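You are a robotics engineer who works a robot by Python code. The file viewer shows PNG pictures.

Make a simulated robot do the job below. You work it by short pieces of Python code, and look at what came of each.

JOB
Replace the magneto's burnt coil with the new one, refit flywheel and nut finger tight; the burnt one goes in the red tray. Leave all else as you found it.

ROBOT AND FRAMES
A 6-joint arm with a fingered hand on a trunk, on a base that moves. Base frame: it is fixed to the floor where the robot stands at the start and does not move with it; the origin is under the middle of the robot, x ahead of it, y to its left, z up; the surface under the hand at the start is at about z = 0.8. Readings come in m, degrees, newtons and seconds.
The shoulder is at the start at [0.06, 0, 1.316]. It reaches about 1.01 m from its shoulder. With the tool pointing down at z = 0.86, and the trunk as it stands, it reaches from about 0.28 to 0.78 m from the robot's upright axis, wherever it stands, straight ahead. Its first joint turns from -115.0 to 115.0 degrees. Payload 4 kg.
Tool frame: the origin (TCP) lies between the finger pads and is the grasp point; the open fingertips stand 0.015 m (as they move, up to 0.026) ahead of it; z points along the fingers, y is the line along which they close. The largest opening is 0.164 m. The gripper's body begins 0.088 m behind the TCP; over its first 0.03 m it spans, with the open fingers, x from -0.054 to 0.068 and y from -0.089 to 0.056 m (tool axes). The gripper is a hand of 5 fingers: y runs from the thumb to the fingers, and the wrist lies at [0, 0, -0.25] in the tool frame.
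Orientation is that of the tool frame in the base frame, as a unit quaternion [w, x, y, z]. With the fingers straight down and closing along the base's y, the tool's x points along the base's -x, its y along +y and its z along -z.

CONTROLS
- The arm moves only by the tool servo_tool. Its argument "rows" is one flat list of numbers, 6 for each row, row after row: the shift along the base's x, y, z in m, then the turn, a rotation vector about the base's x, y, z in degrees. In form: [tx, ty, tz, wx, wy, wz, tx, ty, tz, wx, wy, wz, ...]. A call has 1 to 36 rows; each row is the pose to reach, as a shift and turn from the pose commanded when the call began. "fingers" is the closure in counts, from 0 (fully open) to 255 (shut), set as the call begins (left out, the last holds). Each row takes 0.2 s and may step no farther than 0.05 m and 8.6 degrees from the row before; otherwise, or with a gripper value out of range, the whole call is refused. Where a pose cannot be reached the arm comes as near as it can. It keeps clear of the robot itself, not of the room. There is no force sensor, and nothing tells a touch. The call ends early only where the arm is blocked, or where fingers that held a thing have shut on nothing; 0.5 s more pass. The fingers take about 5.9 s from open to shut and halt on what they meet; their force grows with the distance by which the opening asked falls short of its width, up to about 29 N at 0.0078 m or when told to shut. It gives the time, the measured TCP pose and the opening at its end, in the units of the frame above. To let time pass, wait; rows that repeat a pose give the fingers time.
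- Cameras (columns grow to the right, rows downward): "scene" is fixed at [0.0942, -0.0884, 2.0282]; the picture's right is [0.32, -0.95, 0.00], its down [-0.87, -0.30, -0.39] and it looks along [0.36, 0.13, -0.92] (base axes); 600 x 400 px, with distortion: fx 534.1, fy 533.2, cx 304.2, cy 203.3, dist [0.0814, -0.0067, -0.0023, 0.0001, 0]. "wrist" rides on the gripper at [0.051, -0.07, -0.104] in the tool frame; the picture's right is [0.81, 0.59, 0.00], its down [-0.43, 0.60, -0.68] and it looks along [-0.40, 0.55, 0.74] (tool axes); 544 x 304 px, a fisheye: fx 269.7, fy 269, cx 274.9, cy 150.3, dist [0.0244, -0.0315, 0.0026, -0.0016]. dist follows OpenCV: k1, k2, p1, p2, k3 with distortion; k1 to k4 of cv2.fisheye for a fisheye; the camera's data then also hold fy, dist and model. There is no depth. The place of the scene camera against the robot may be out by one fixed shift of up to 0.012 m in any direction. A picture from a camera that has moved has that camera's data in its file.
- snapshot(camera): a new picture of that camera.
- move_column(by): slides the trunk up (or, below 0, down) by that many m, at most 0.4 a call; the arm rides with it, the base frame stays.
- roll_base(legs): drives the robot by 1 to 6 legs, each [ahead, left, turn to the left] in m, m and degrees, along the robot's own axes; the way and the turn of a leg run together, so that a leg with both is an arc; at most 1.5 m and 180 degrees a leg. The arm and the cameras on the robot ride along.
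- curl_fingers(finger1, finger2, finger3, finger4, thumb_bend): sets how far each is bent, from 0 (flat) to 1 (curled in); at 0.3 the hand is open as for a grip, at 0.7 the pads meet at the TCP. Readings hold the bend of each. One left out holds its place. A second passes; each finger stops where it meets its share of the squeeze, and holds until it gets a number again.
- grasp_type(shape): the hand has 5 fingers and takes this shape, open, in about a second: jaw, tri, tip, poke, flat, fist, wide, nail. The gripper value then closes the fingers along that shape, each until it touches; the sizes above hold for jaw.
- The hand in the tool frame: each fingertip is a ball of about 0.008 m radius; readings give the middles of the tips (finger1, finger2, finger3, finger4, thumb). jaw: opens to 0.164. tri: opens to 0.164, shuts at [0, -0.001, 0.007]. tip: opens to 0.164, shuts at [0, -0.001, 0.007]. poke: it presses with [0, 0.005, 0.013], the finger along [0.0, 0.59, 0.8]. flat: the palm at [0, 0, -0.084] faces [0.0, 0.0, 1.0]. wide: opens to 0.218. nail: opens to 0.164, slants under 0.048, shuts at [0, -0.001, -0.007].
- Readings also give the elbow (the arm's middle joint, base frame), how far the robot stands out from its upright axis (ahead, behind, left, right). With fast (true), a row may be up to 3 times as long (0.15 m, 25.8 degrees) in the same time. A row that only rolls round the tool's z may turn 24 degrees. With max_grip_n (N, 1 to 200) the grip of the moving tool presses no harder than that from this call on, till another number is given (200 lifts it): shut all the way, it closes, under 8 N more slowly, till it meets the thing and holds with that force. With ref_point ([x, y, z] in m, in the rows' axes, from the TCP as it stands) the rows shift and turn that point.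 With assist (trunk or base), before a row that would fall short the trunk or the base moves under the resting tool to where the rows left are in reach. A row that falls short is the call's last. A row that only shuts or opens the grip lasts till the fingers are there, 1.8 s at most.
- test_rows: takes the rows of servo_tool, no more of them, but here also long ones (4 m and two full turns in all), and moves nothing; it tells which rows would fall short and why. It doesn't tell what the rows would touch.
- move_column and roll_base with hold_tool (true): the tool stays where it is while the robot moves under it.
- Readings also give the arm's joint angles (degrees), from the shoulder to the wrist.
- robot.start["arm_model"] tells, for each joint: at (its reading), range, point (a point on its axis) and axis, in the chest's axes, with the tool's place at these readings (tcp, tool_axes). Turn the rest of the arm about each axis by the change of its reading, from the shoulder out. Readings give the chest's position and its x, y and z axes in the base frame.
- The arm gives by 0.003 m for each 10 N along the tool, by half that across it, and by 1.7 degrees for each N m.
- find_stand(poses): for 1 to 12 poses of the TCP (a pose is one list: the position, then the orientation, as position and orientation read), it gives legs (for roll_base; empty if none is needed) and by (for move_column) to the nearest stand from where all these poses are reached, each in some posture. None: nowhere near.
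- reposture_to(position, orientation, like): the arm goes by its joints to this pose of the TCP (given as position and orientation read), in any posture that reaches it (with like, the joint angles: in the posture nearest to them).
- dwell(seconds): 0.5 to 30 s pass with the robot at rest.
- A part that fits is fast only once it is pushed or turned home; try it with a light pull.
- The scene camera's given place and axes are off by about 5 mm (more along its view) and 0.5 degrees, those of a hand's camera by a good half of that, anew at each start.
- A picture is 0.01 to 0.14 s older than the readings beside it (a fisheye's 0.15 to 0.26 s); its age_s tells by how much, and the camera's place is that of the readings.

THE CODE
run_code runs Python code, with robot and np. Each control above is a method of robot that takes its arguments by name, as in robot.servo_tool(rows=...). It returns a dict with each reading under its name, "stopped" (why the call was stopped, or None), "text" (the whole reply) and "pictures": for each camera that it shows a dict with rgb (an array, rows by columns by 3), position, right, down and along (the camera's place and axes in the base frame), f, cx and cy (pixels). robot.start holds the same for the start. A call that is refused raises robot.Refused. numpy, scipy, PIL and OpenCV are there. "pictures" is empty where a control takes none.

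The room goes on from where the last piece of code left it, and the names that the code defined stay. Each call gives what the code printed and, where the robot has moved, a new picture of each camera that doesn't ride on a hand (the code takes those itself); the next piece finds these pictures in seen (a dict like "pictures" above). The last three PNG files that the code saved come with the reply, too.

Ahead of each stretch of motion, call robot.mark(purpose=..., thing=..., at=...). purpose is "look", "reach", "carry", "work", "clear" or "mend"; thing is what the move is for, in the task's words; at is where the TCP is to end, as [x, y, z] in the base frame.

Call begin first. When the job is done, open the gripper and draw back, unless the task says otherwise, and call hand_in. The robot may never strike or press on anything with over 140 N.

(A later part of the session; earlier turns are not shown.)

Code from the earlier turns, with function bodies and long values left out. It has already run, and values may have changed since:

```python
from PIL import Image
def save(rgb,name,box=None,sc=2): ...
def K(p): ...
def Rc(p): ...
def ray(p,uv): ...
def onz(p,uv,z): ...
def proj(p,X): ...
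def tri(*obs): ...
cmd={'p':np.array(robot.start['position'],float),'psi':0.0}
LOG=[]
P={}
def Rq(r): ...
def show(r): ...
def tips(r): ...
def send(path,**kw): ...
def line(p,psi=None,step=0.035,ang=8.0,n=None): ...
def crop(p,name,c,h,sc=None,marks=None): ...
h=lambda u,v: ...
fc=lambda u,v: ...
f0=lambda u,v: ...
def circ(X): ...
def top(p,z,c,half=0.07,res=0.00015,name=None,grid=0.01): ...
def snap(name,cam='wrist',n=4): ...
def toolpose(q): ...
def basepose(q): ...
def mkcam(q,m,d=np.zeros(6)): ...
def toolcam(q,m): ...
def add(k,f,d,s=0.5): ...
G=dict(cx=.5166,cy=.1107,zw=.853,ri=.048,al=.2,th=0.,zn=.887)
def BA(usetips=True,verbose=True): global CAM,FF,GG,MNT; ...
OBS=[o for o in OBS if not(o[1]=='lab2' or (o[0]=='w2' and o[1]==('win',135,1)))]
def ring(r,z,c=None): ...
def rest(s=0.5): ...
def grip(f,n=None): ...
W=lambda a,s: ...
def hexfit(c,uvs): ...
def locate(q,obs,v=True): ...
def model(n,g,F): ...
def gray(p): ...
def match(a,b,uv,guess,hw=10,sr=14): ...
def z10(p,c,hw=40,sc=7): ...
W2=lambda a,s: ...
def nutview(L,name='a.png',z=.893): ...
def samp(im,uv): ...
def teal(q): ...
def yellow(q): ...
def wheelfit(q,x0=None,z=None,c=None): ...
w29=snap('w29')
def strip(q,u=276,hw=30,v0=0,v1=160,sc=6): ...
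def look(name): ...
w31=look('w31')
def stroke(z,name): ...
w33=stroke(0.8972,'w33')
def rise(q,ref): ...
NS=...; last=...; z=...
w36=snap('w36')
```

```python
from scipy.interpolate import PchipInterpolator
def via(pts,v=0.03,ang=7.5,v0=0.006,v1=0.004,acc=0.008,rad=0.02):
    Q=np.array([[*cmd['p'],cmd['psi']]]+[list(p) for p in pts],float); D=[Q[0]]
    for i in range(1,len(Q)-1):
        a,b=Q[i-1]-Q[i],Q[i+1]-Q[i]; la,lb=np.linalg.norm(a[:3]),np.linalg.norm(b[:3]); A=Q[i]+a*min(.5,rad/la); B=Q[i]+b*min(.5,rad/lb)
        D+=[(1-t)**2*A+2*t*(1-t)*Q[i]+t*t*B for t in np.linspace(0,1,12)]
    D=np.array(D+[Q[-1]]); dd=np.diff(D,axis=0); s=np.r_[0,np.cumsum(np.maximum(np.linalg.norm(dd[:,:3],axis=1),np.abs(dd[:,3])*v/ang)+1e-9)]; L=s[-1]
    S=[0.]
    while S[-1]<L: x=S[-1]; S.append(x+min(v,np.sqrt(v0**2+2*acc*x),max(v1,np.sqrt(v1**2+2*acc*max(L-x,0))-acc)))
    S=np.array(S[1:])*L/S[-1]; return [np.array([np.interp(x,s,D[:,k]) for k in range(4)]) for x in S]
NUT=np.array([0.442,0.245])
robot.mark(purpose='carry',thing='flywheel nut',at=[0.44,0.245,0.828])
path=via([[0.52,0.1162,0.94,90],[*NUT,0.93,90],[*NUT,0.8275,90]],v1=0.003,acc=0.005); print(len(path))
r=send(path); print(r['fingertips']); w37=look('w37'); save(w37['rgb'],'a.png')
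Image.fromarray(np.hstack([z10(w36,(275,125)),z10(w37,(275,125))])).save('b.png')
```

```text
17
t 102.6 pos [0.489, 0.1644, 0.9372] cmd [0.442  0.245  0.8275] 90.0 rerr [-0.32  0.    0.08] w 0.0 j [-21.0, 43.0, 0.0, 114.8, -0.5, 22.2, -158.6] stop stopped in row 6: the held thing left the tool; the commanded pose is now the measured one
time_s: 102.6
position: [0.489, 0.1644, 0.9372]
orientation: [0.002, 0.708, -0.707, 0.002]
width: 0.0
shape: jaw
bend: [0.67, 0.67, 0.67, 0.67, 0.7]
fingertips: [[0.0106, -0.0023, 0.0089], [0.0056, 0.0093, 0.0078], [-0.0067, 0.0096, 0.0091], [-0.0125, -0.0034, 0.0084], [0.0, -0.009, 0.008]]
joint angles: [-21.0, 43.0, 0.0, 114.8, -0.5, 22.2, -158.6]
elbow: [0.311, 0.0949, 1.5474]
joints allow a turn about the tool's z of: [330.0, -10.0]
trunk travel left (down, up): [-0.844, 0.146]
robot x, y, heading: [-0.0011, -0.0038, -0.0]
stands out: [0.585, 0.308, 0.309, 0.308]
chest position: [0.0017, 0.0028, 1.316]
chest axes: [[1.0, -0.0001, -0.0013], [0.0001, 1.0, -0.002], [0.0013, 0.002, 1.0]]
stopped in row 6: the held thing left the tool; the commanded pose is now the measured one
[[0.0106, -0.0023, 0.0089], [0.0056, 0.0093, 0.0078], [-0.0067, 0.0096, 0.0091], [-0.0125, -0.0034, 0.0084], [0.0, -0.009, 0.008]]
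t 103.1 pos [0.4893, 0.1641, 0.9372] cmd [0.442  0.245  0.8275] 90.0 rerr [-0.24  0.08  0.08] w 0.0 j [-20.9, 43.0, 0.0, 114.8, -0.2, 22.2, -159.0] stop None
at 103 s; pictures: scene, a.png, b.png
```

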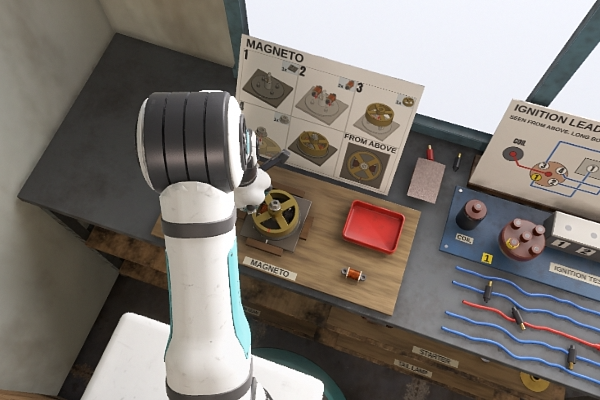

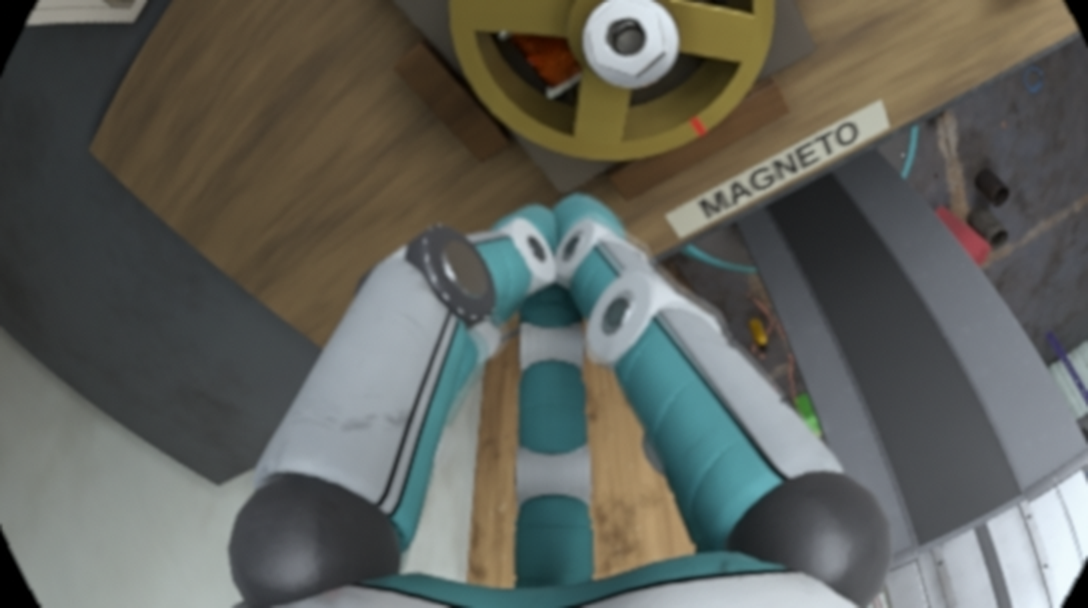

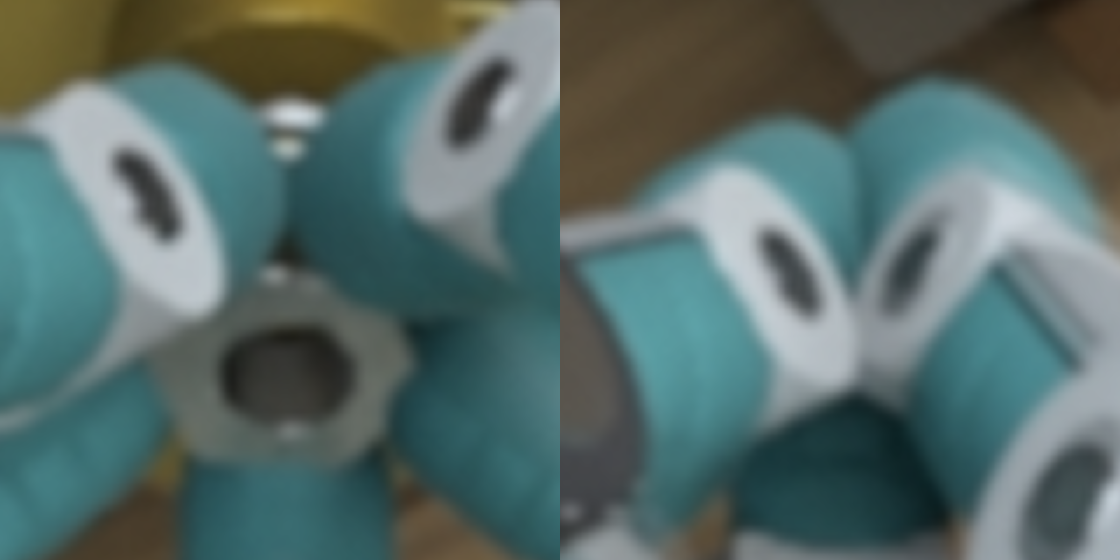

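```python
cmd['p']=np.array([0.4905,0.1638,0.9366]); cmd['psi']=90.
w37['cmd']=dict(cmd); print(toolpose(w37)[0])
_send=send
def send(path,**kw):
    r=_send(path,**kw)
    if r['stopped']:
        cmd['p']=np.array(r['position'])+[.0015,0,0]; raise RuntimeError(r['stopped'])
    return r
f37=crop(w37,'a.png',(310,45),(90,45),6)
f37b=crop(w37,'b.png',(313,28),(35,28),14)
s3=snap('s3','scene'); crop(s3,'c.png',(275,215),(40,40),12)
print(wheelfit(w37))
```

```text
[0.49024806 0.16420063 0.93644241]
a.png origin 220 0 scale 6
b.png origin 278 0 scale 14
c.png origin 235 175 scale 12
(array([0.5153, 0.1149]), 3.4, 13)
at 104 s; pictures: a.png, b.png, c.png
```

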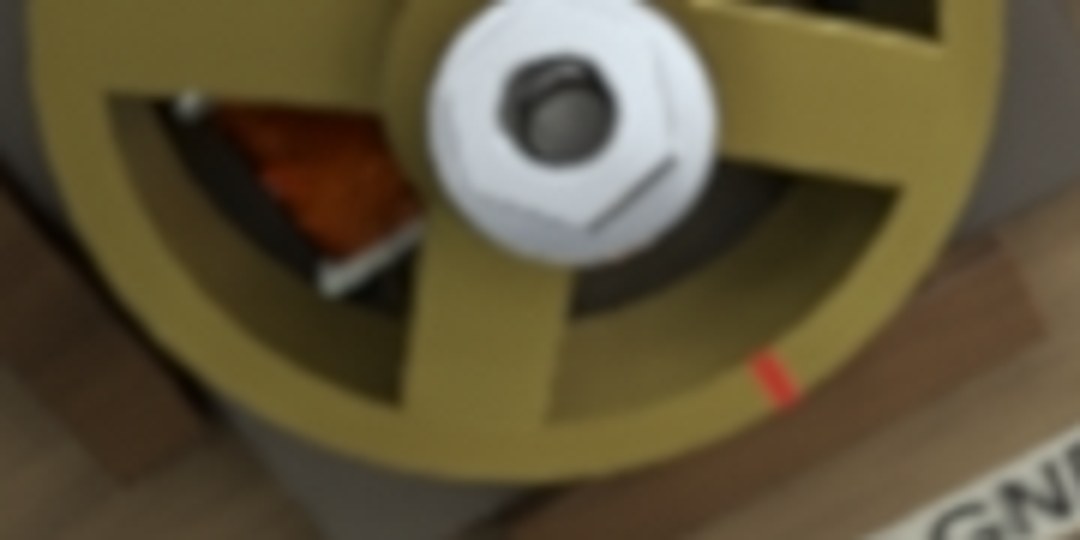

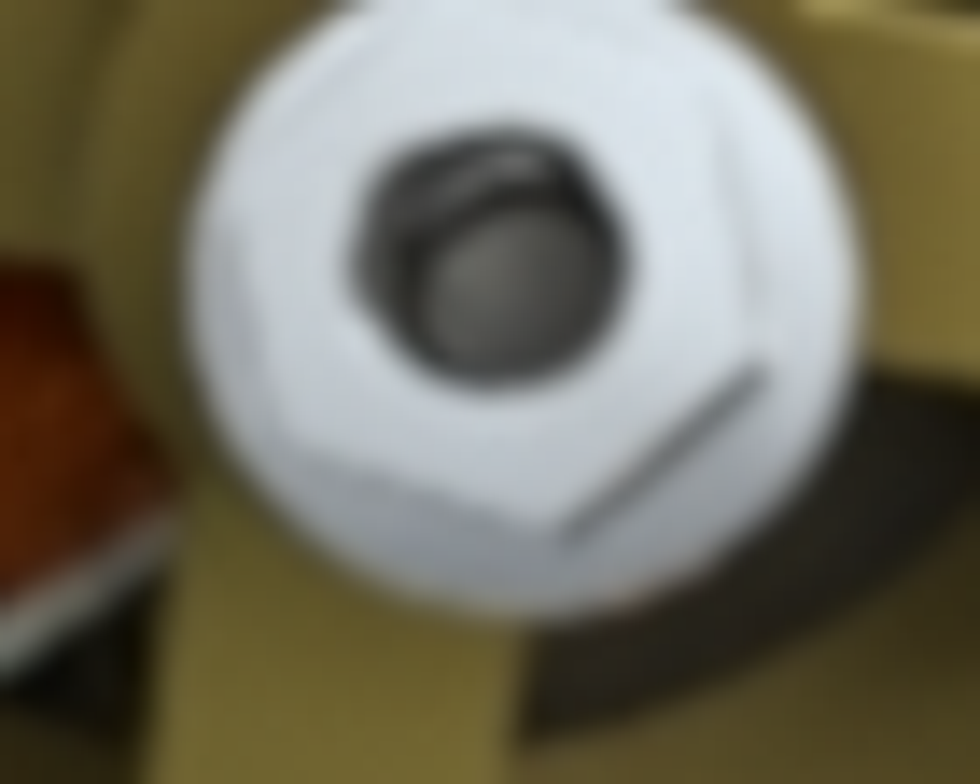

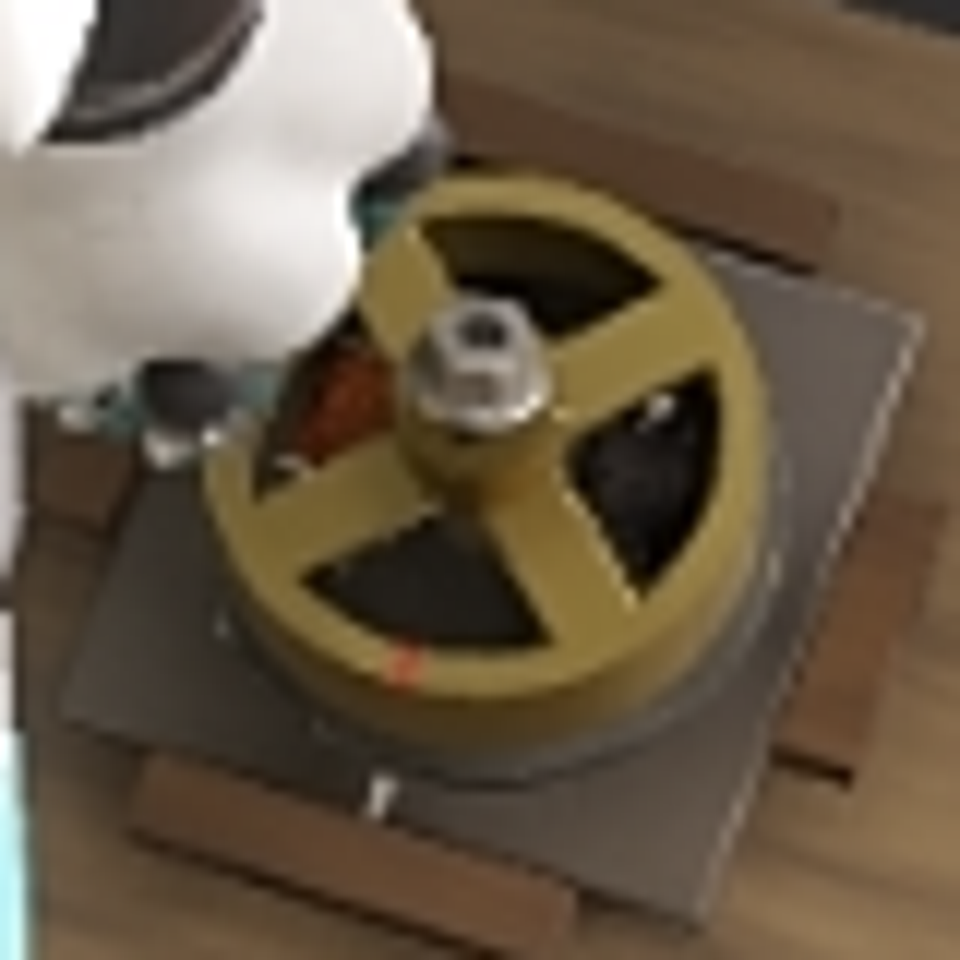

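```python
robot.mark(purpose='mend',thing='flywheel nut',at=[0.519,0.116,0.905])
r=send(line([0.5215,0.1162,0.929],90,n=7),fingers=185); w38=look('w38')
f38=crop(w38,'a.png',(275,90),(90,90),6)
f38b=crop(w38,'b.png',(277,105),(35,35),14)
print(wheelfit(w38),LOG[-1][1]['fingertips'])
```

```text
t 105.6 pos [0.5194, 0.116, 0.9287] cmd [0.5215 0.1162 0.929 ] 90.0 rerr [-0.16  0.16  0.08] w 0.0455 j [-14.1, 45.3, 0.0, 111.6, -0.1, 23.1, -165.9] stop None
t 106.1 pos [0.5194, 0.1163, 0.9288] cmd [0.5215 0.1162 0.929 ] 90.0 rerr [-0.24  0.08  0.08] w 0.0455 j [-14.1, 45.2, 0.0, 111.6, -0.2, 23.1, -165.8] stop None
a.png origin 185 0 scale 6
b.png origin 242 70 scale 14
(array([0.5175, 0.1177]), 4.8, 31) [[0.0309, -0.0091, 0.0072], [0.0182, 0.0247, 0.0067], [-0.0181, 0.0242, 0.0062], [-0.0294, -0.0092, 0.0062], [0.0006, -0.0305, 0.0081]]
at 106 s; pictures: scene, a.png, b.png
```

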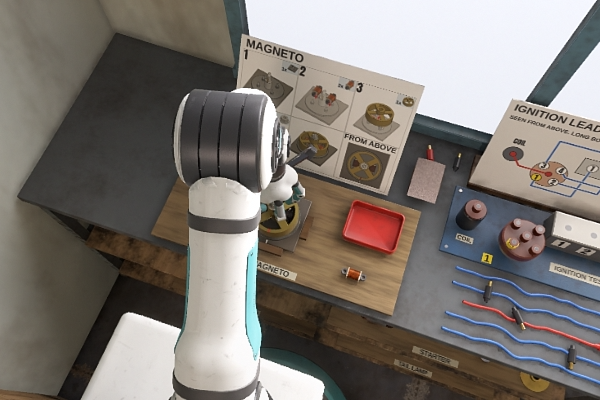

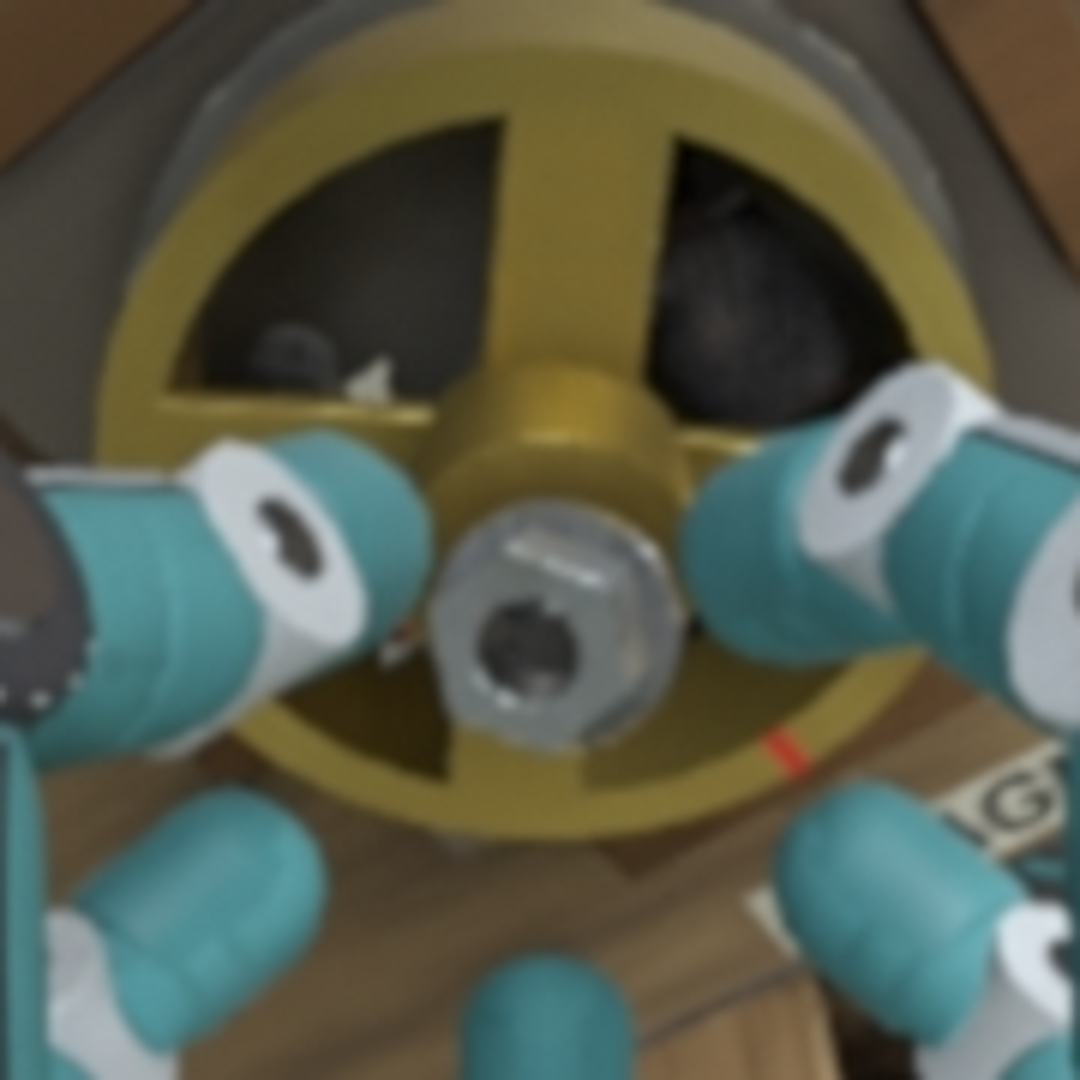

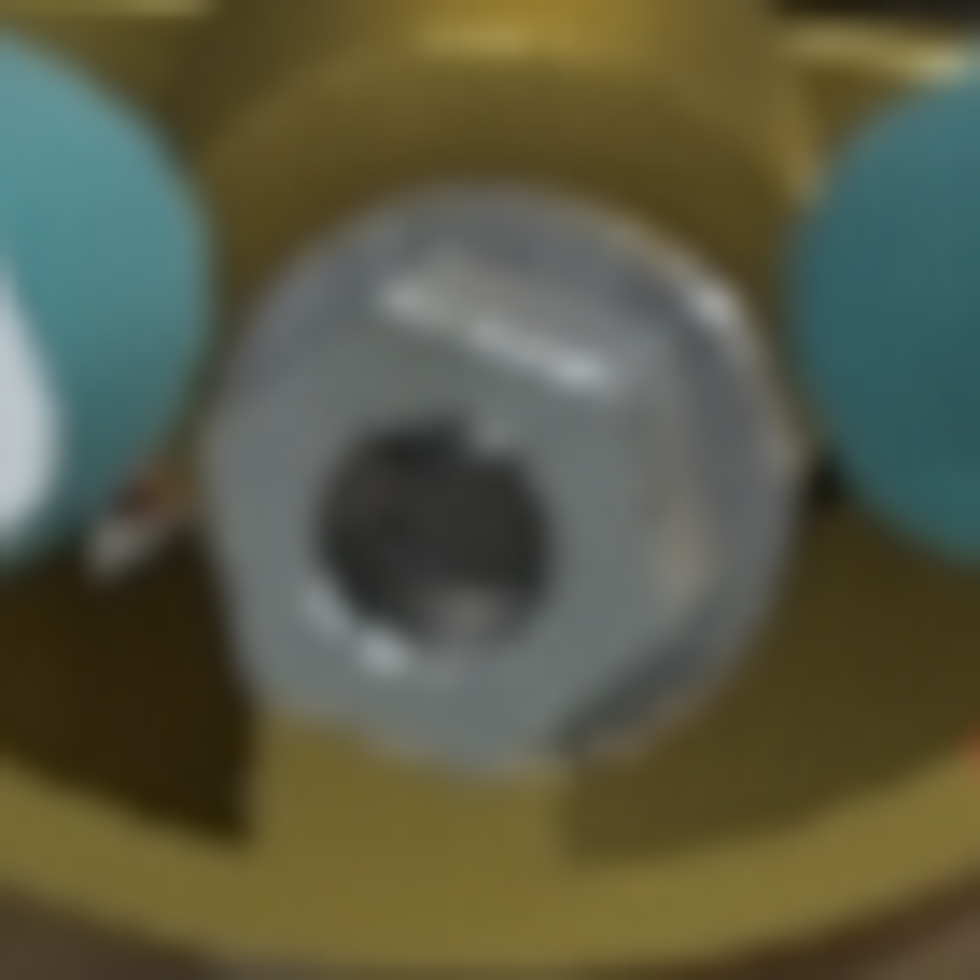

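```python
_m2=model
def model(n,g,F):
    if not isinstance(n,str) and n[0]=='win3':
        a=np.radians(n[1])+n[2]*g['al']+g['th3']; return np.array([g['cx3']+g['ri']*np.cos(a),g['cy3']+g['ri']*np.sin(a),g['zw']])
    return _m2(n,g,F)
G.update(th3=.07,cx3=.517,cy3=.116)
add('w37',f37,{('win3',45,1):(106,94),('win3',135,-1):(401,408),('win3',225,-1):(901,190),('win3',225,1):(940,42)})
add('w38',f38,{('win3',315,1):(507,113),('win3',315,-1):(677,131),('win3',45,-1):(160,405),('win3',135,-1):(448,786)})
add('w37',h,{'lab1':(889,128),'bl':(91,150)},.7)
save(w38['rgb'],'a.png')
a,b,m=match(w37,w38,(45,75),(45,105),8,25); print(a,b,m)
OBS=[o for o in OBS if o[1]!='bl']
BA(True,False)
c37,c38=CAM['w37'],CAM['w38']
print('top',tri((c37,f37b(492,256)),(c38,f38b(433,535))))
print('fl',tri((c37,f37b(523,285)),(c38,f38b(505,478))))
for a,b in [((765,372),(620,640)),((555,530),(450,770)),((715,105),(610,385))]: print(tri((c37,f37b(*a)),(c38,f38b(*b))))
```

```text
(45, 75) (47.3125, 114.6875) 0.9933978915214539
cost 127.0 n 141 mount mm [ 1.2 -4.6 -1.2] [-0.27 -0.28 -0.41] sd [0.5 0.5 0.7]
{'cx': (0.5168, 0.0004), 'cy': (0.1158, 0.0004), 'zw': (0.8616, 0.0009), 'ri': (0.0468, 0.0003), 'al': (0.1966, 0.0017), 'th': (0.0005, 0.0041), 'zn': (0.8935, 0.0008), 'hth': (-0.055, 0.0082), 'hr': (0.0109, 0.0001), 'ht': (0.8937, 0.0008), 'hb': (0.8836, 0.0008), 'th2': (0.0568, 0.005), 'hth2': (-0.0585, 0.0147), 'th3': (0.0721, 0.0045), 'cx3': (0.5191, 0.0006), 'cy3': (0.1179, 0.0006)}
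{'bf': [0.6483, -0.2119, 0.8147], 'eL': [0.4409, -0.0822, 0.8312], 'eR': [0.4418, -0.1275, 0.8298], 'lab1': [0.4063, 0.0262, 0.8223], 'pc': [0.5846, 0.0468, 0.818]}
top (array([0.5233, 0.1176, 0.9007]), [0.0001, 0.0001])
fl (array([0.5182, 0.1175, 0.8899]), [0.0001, 0.0001])
(array([0.5166, 0.1118, 0.9062]), [0.0011, 0.0011])
(array([0.5153, 0.1216, 0.9062]), [0.0009, 0.0009])
(array([0.5239, 0.1076, 0.8992]), [0.0005, 0.0005])
at 106 s; pictures: a.png
```

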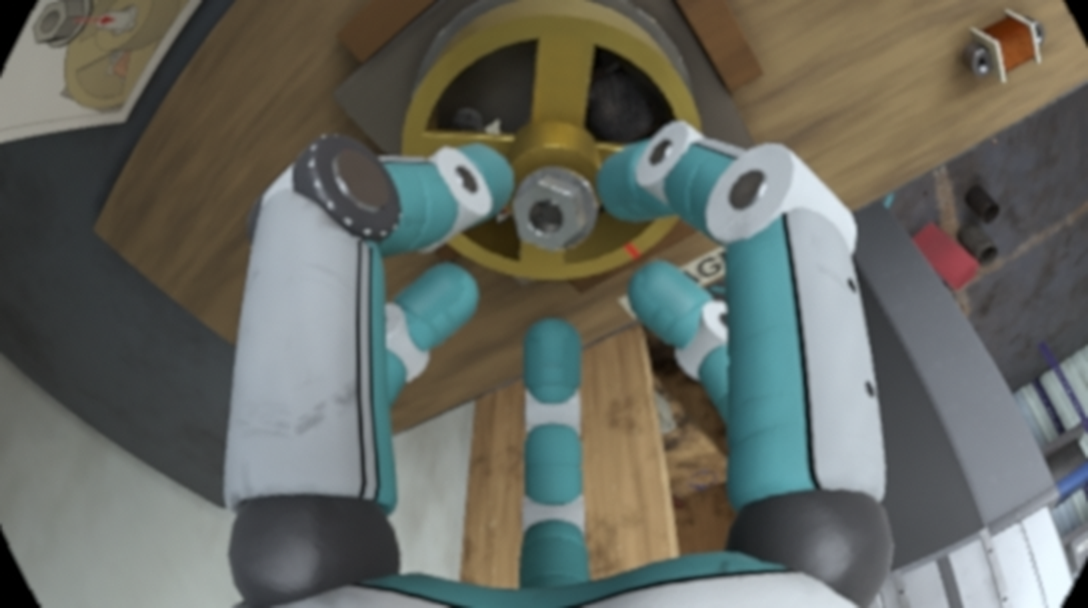

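```python
r=send(line([0.5205,0.1165,0.905],90,n=5))
r=grip(221,4); w39=look('w39')
crop(w39,'a.png',(275,120),(60,60),8);
```

```text
t 107.6 pos [0.5191, 0.1167, 0.9046] cmd [0.5205 0.1165 0.905 ] 90.0 rerr [-0.24  0.08  0.08] w 0.0455 j [-14.2, 48.7, 0.0, 110.3, -0.2, 21.0, -165.6] stop None
t 108.8 pos [0.5191, 0.1166, 0.9046] cmd [0.5205 0.1165 0.905 ] 90.0 rerr [-0.24  0.08  0.08] w 0.0211 j [-14.2, 48.7, 0.0, 110.3, -0.2, 21.0, -165.6] stop None
[[0.0171, -0.0061, 0.0062], [0.0113, 0.0146, 0.0057], [-0.0101, 0.0153, 0.007], [-0.0171, -0.0055, 0.0068], [-0.0003, -0.019, 0.0066]] [0.65, 0.65, 0.64, 0.65, 0.65]
t 109.3 pos [0.5191, 0.1166, 0.9046] cmd [0.5205 0.1165 0.905 ] 90.0 rerr [-0.24  0.08  0.08] w 0.0212 j [-14.2, 48.7, 0.0, 110.3, -0.2, 21.0, -165.6] stop None
a.png origin 215 60 scale 8
at 109 s; pictures: scene, a.png
```

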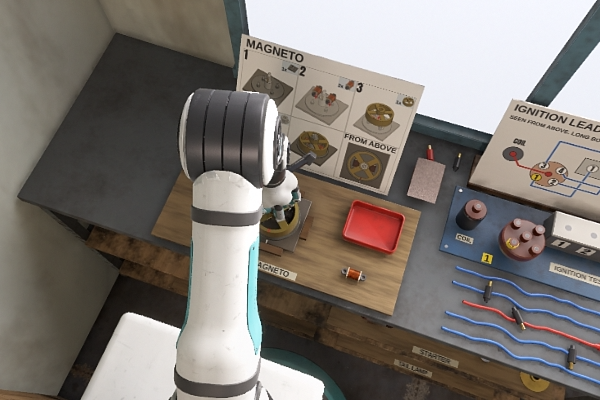

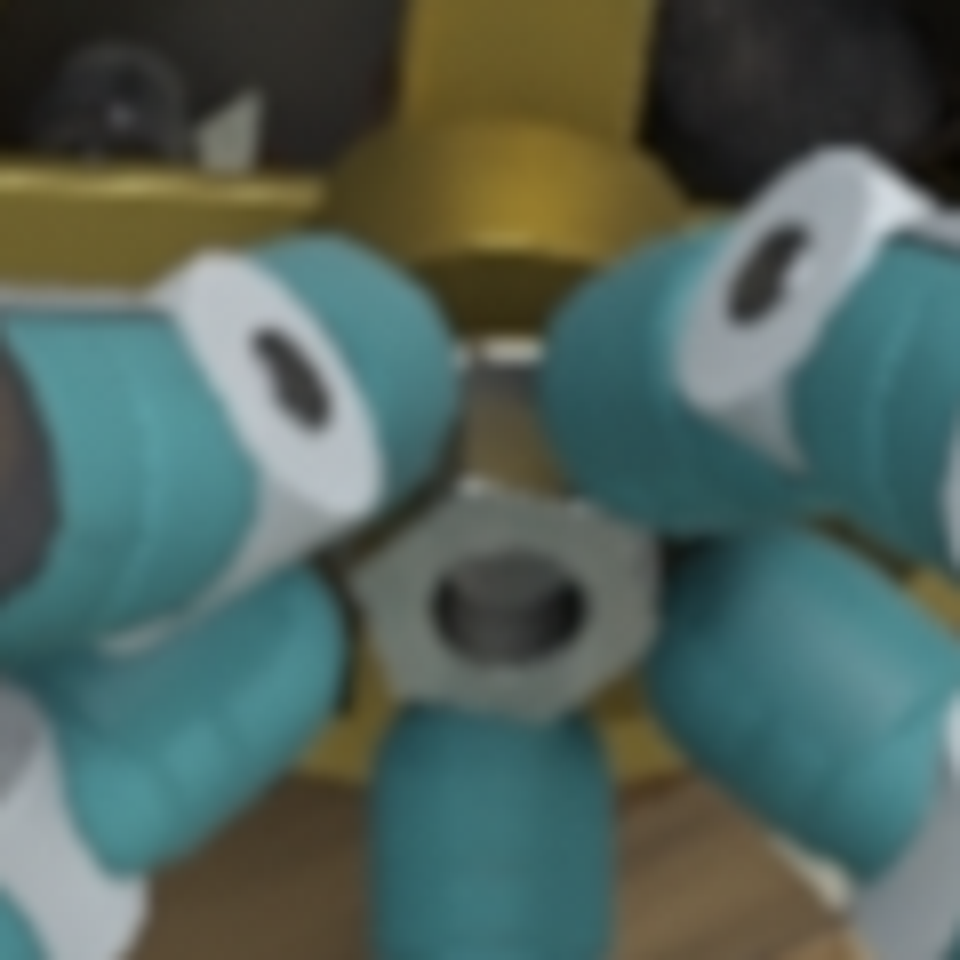

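```python
robot.mark(purpose='mend',thing='flywheel nut',at=[0.518,0.116,0.92])
r=send(line([0.5194,0.1163,0.9018],80,n=3))
r=grip(255,5); w40=look('w40')
r=send(line([0.5194,0.1163,0.909],80,n=4)); w41=look('w41'); print(LOG[-1][1]['fingertips'])
Image.fromarray(np.hstack([z10(w40,(275,120)),z10(w41,(275,120))])).save('b.png')
```

```text
t 110.3 pos [0.5194, 0.117, 0.9023] cmd [0.5194 0.1163 0.9018] 80.0 rerr [-0.24  0.1   0.02] w 0.0211 j [-14.3, 49.2, 0.0, 110.0, -0.4, 21.0, -155.5] stop None
t 111.2 pos [0.5188, 0.1163, 0.9026] cmd [0.5194 0.1163 0.9018] 80.0 rerr [-0.38  0.28  0.18] w 0.0136 j [-14.4, 49.1, 0.0, 110.2, -0.6, 21.0, -155.3] stop None
[[0.015, -0.0047, 0.0057], [0.01, 0.0131, 0.0069], [-0.0092, 0.0132, 0.0081], [-0.0156, -0.0053, 0.0078], [-0.0001, -0.0162, 0.007]] [0.66, 0.66, 0.66, 0.66, 0.67]
t 111.7 pos [0.5188, 0.1163, 0.9026] cmd [0.5194 0.1163 0.9018] 80.0 rerr [-0.29  0.35  0.18] w 0.0135 j [-14.3, 49.0, 0.0, 110.2, -0.5, 21.0, -155.3] stop None
t 112.8 pos [0.5173, 0.117, 0.9093] cmd [0.5194 0.1163 0.909 ] 80.0 rerr [-0.29  0.35  0.18] w 0.0136 j [-14.3, 48.1, 0.0, 110.7, -0.5, 21.4, -155.5] stop None
t 113.3 pos [0.517, 0.1171, 0.9087] cmd [0.5194 0.1163 0.909 ] 80.0 rerr [-0.29  0.35  0.18] w 0.0136 j [-14.4, 48.1, 0.0, 110.7, -0.4, 21.5, -155.4] stop None
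[[0.0146, -0.0049, 0.0059], [0.0108, 0.0133, 0.0065], [-0.0092, 0.0132, 0.0081], [-0.0156, -0.0053, 0.0078], [-0.0001, -0.0162, 0.007]]
at 113 s; pictures: scene, b.png
```

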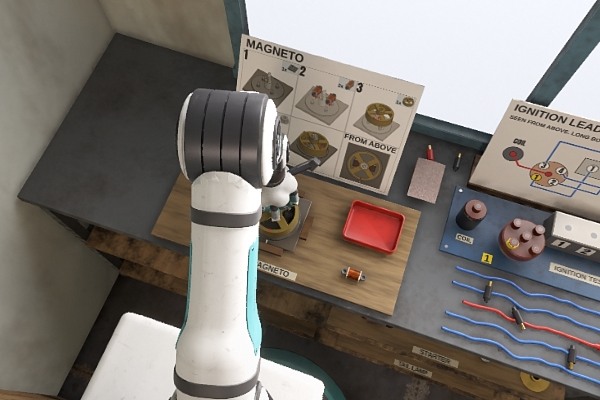

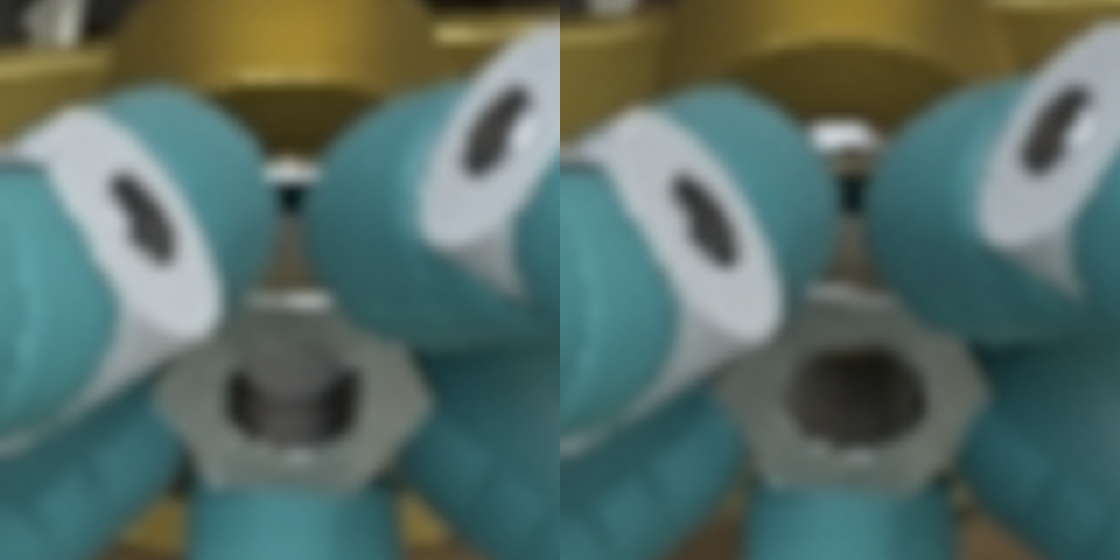

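```python
robot.mark(purpose='carry',thing='flywheel nut',at=[0.44,0.245,0.828])
r=send(line([0.5194,0.1163,0.924],80,n=7)); w42=look('w42'); print(LOG[-1][1]['fingertips'])
Image.fromarray(np.hstack([z10(w41,(275,120)),z10(w42,(275,120))])).save('b.png')
```

```text
t 115.1 pos [0.5193, 0.1178, 0.9226] cmd [0.5194 0.1163 0.924 ] 80.0 rerr [-0.29  0.35  0.18] w 0.0136 j [-14.3, 46.0, 0.0, 111.4, -0.4, 22.8, -155.5] stop None
t 115.6 pos [0.5192, 0.1177, 0.9224] cmd [0.5194 0.1163 0.924 ] 80.0 rerr [-0.29  0.35  0.18] w 0.0137 j [-14.3, 46.1, 0.0, 111.4, -0.4, 22.8, -155.5] stop None
[[0.0146, -0.0049, 0.0059], [0.0103, 0.0125, 0.0063], [-0.0092, 0.0132, 0.0081], [-0.0156, -0.0053, 0.0078], [-0.0001, -0.0162, 0.007]]
at 116 s; pictures: scene, b.png
```

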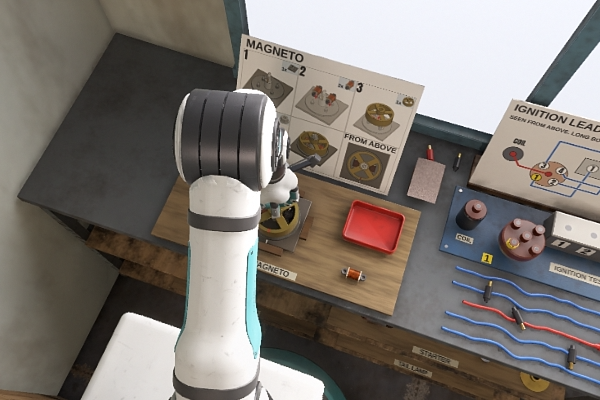

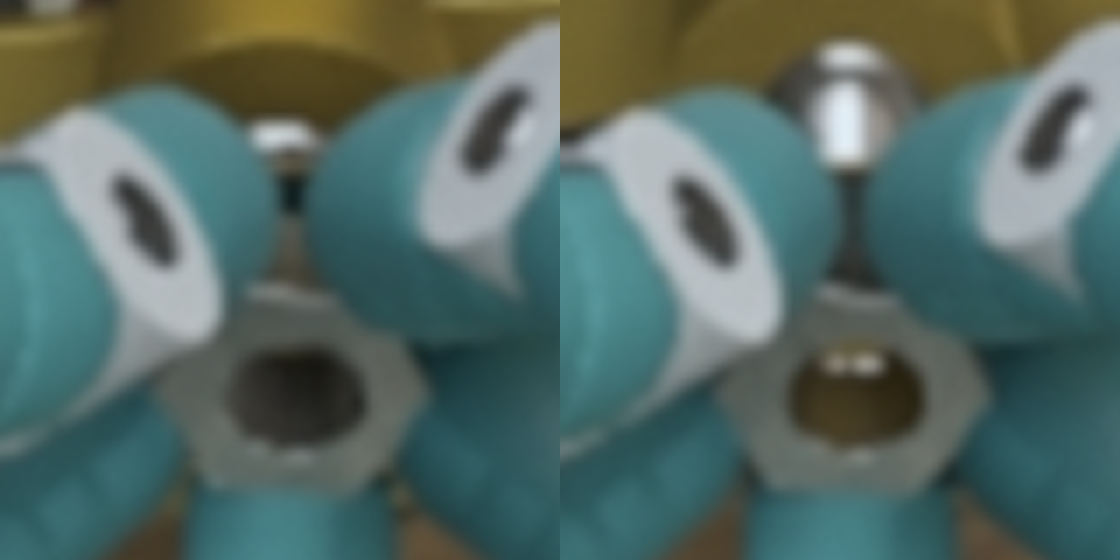

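```python
path=via([[0.505,0.14,0.93,80],[*NUT,0.90,80],[*NUT,0.829,80]],v=0.02,v0=0.004,v1=0.002,acc=0.003,rad=0.03); print(len(path))
r=send(path); print(r['fingertips']); w43=look('w43'); save(w43['rgb'],'a.png')
Image.fromarray(np.hstack([z10(w42,(275,120)),z10(w43,(275,120))])).save('b.png')
```

```text
19
t 119.6 pos [0.4413, 0.2446, 0.8304] cmd [0.442 0.245 0.829] 80.0 rerr [-0.34 -0.13  0.34] w 0.0136 j [-32.8, 58.8, 0.0, 108.2, -0.8, 13.0, -136.6] stop None
[[0.0146, -0.0049, 0.0059], [0.0089, 0.0127, 0.0062], [-0.0102, 0.0124, 0.0079], [-0.0156, -0.0053, 0.0078], [-0.0001, -0.0162, 0.007]]
t 120.1 pos [0.4412, 0.2447, 0.8304] cmd [0.442 0.245 0.829] 80.0 rerr [-0.34 -0.13  0.34] w 0.0136 j [-32.8, 58.8, 0.0, 108.2, -0.8, 13.0, -136.6] stop None
at 120 s; pictures: scene, a.png, b.png
```

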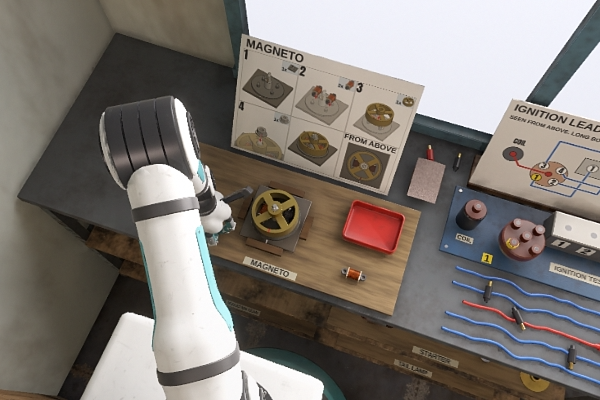

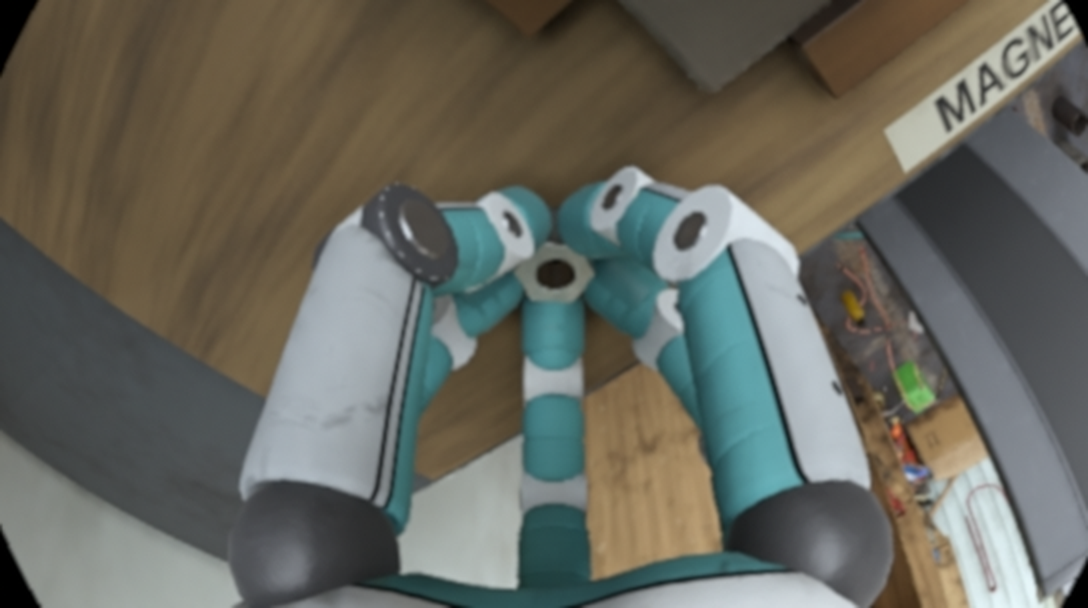

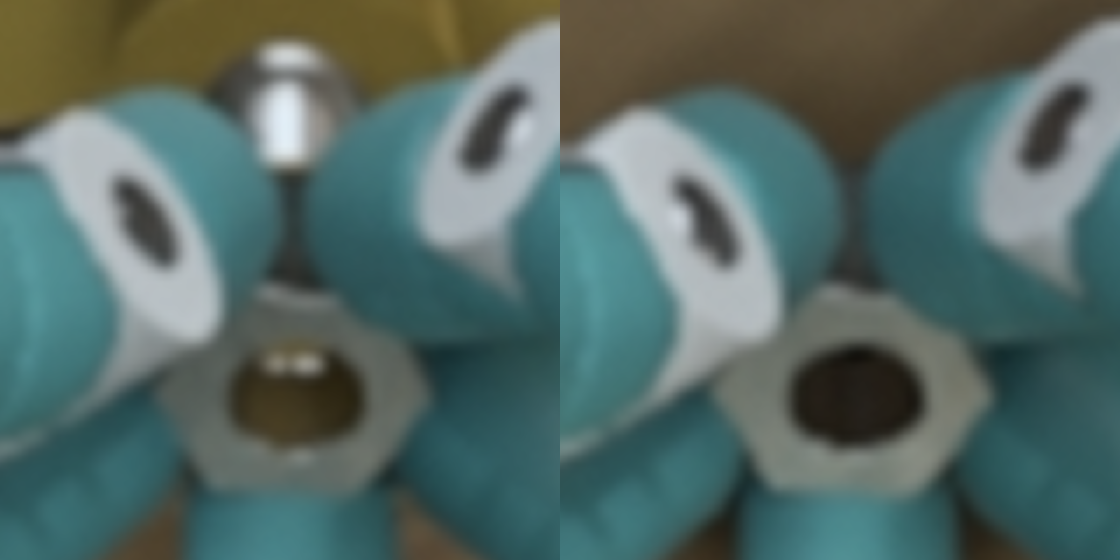

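```python
r=send(line([*NUT,0.826],80,n=3)); w44=look('w44')
print([ (np.round(np.subtract(*match(w43,w44,uv,uv,10,6)[1::-1]),1)) for uv in [(355,42),(448,70),(276,137)]])
r=grip(205); w45=look('w45')
print([ (np.round(np.subtract(*match(w43,w45,uv,uv,10,6)[1::-1]),1)) for uv in [(355,42),(448,70),(276,137)]])
Image.fromarray(np.hstack([z10(w44,(275,120)),z10(w45,(275,120))])).save('b.png')
s4=snap('s4','scene'); crop(s4,'c.png',(275,215),(40,40),12)
```

```text
t 120.8 pos [0.4408, 0.2461, 0.8284] cmd [0.442 0.245 0.826] 80.0 rerr [-0.34 -0.13  0.34] w 0.0136 j [-32.8, 59.0, 0.0, 108.0, -0.5, 13.0, -136.9] stop None
t 121.3 pos [0.4407, 0.246, 0.8284] cmd [0.442 0.245 0.826] 80.0 rerr [-0.18 -0.15  0.34] w 0.0136 j [-32.8, 58.9, 0.0, 108.1, -0.3, 12.8, -137.2] stop None
[array([1.4, 0.2]), array([1.4, 0.6]), array([-0.1, -0.2])]
t 122.8 pos [0.4401, 0.2444, 0.8273] cmd [0.442 0.245 0.826] 80.0 rerr [-0.34 -0.13  0.34] w 0.0377 j [-32.8, 59.1, 0.0, 108.1, -0.8, 12.8, -136.5] stop None
[[0.0225, -0.0085, 0.0056], [0.0135, 0.0194, 0.0054], [-0.0144, 0.0208, 0.006], [-0.0238, -0.0082, 0.0054], [-0.0004, -0.026, 0.006]] [0.62, 0.62, 0.61, 0.62, 0.6]
t 123.3 pos [0.4402, 0.2446, 0.8271] cmd [0.442 0.245 0.826] 80.0 rerr [-0.34 -0.13  0.34] w 0.0346 j [-32.9, 59.1, 0.0, 108.1, -0.8, 12.7, -136.5] stop None
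[array([0.6, 1.6]), array([1.6, 1.7]), array([-1.1,  0.8])]
c.png origin 235 175 scale 12
at 123 s; pictures: scene, b.png, c.png
```

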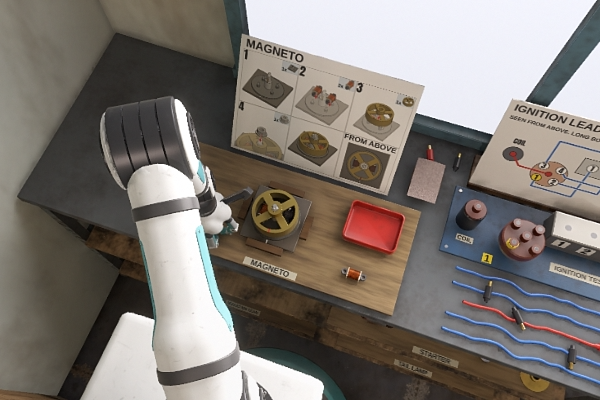

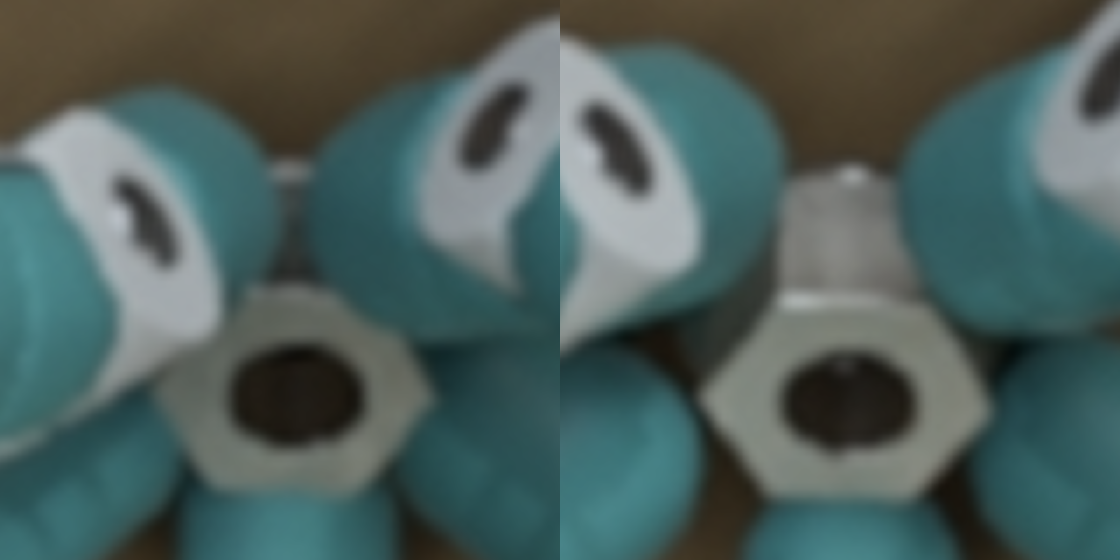

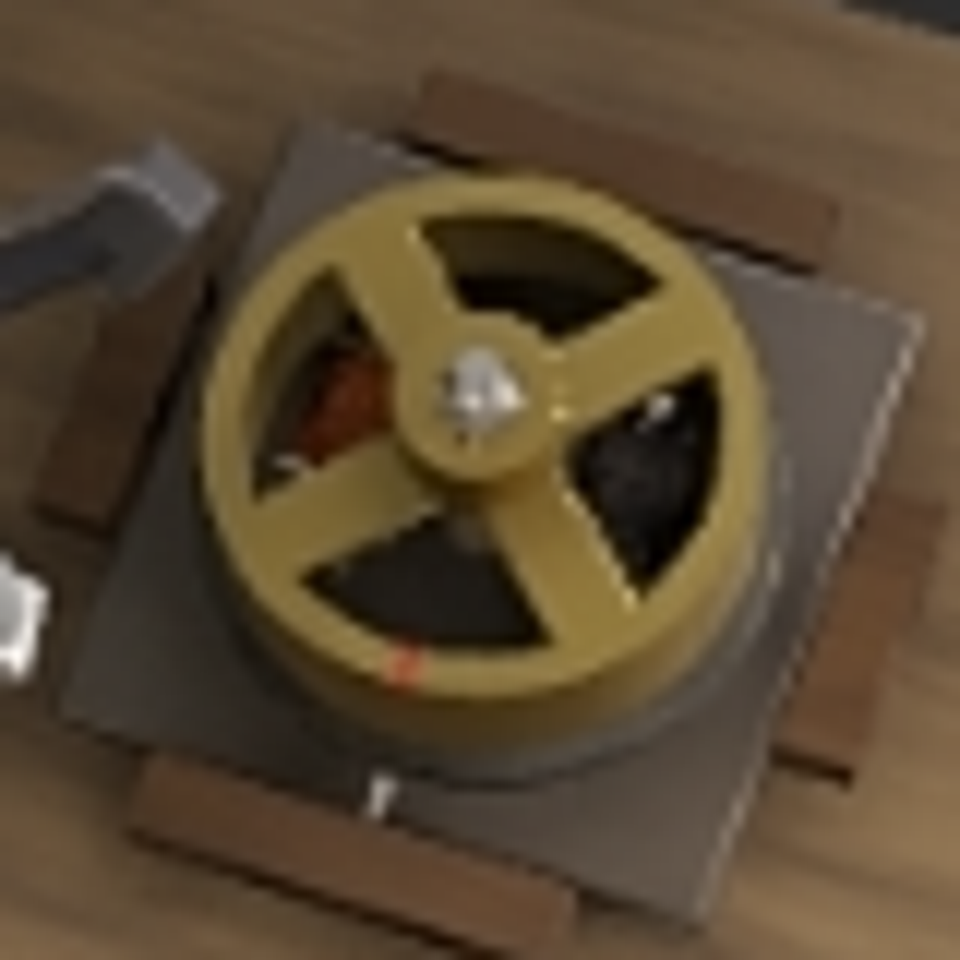

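```python
robot.mark(purpose='reach',thing='flywheel',at=[0.518,0.116,0.857])
path=via([[*NUT,0.925,72],[0.5192,0.1163,0.925,40]],v=0.016,v0=0.005,v1=0.004,acc=0.004,rad=0.04); print(len(path))
r=send(path,fingers=42); w46=look('w46'); save(w46['rgb'],'a.png'); print(wheelfit(w46))
f46=crop(w46,'b.png',(275,80),(100,80),6)
```

```text
19
t 127.6 pos [0.5179, 0.116, 0.9259] cmd [0.5192 0.1163 0.925 ] 40.0 rerr [-0.23  0.28 -0.01] w 0.1343 j [-14.2, 45.7, 0.0, 111.6, -0.2, 23.0, -115.6] stop None
t 128.1 pos [0.5178, 0.1162, 0.9259] cmd [0.5192 0.1163 0.925 ] 40.0 rerr [-0.37  0.35 -0.01] w 0.1343 j [-14.2, 45.7, 0.0, 111.6, -0.3, 23.0, -115.5] stop None
(array([0.5189, 0.1174]), 3.7, 31)
b.png origin 175 0 scale 6
at 128 s; pictures: scene, a.png, b.png
```

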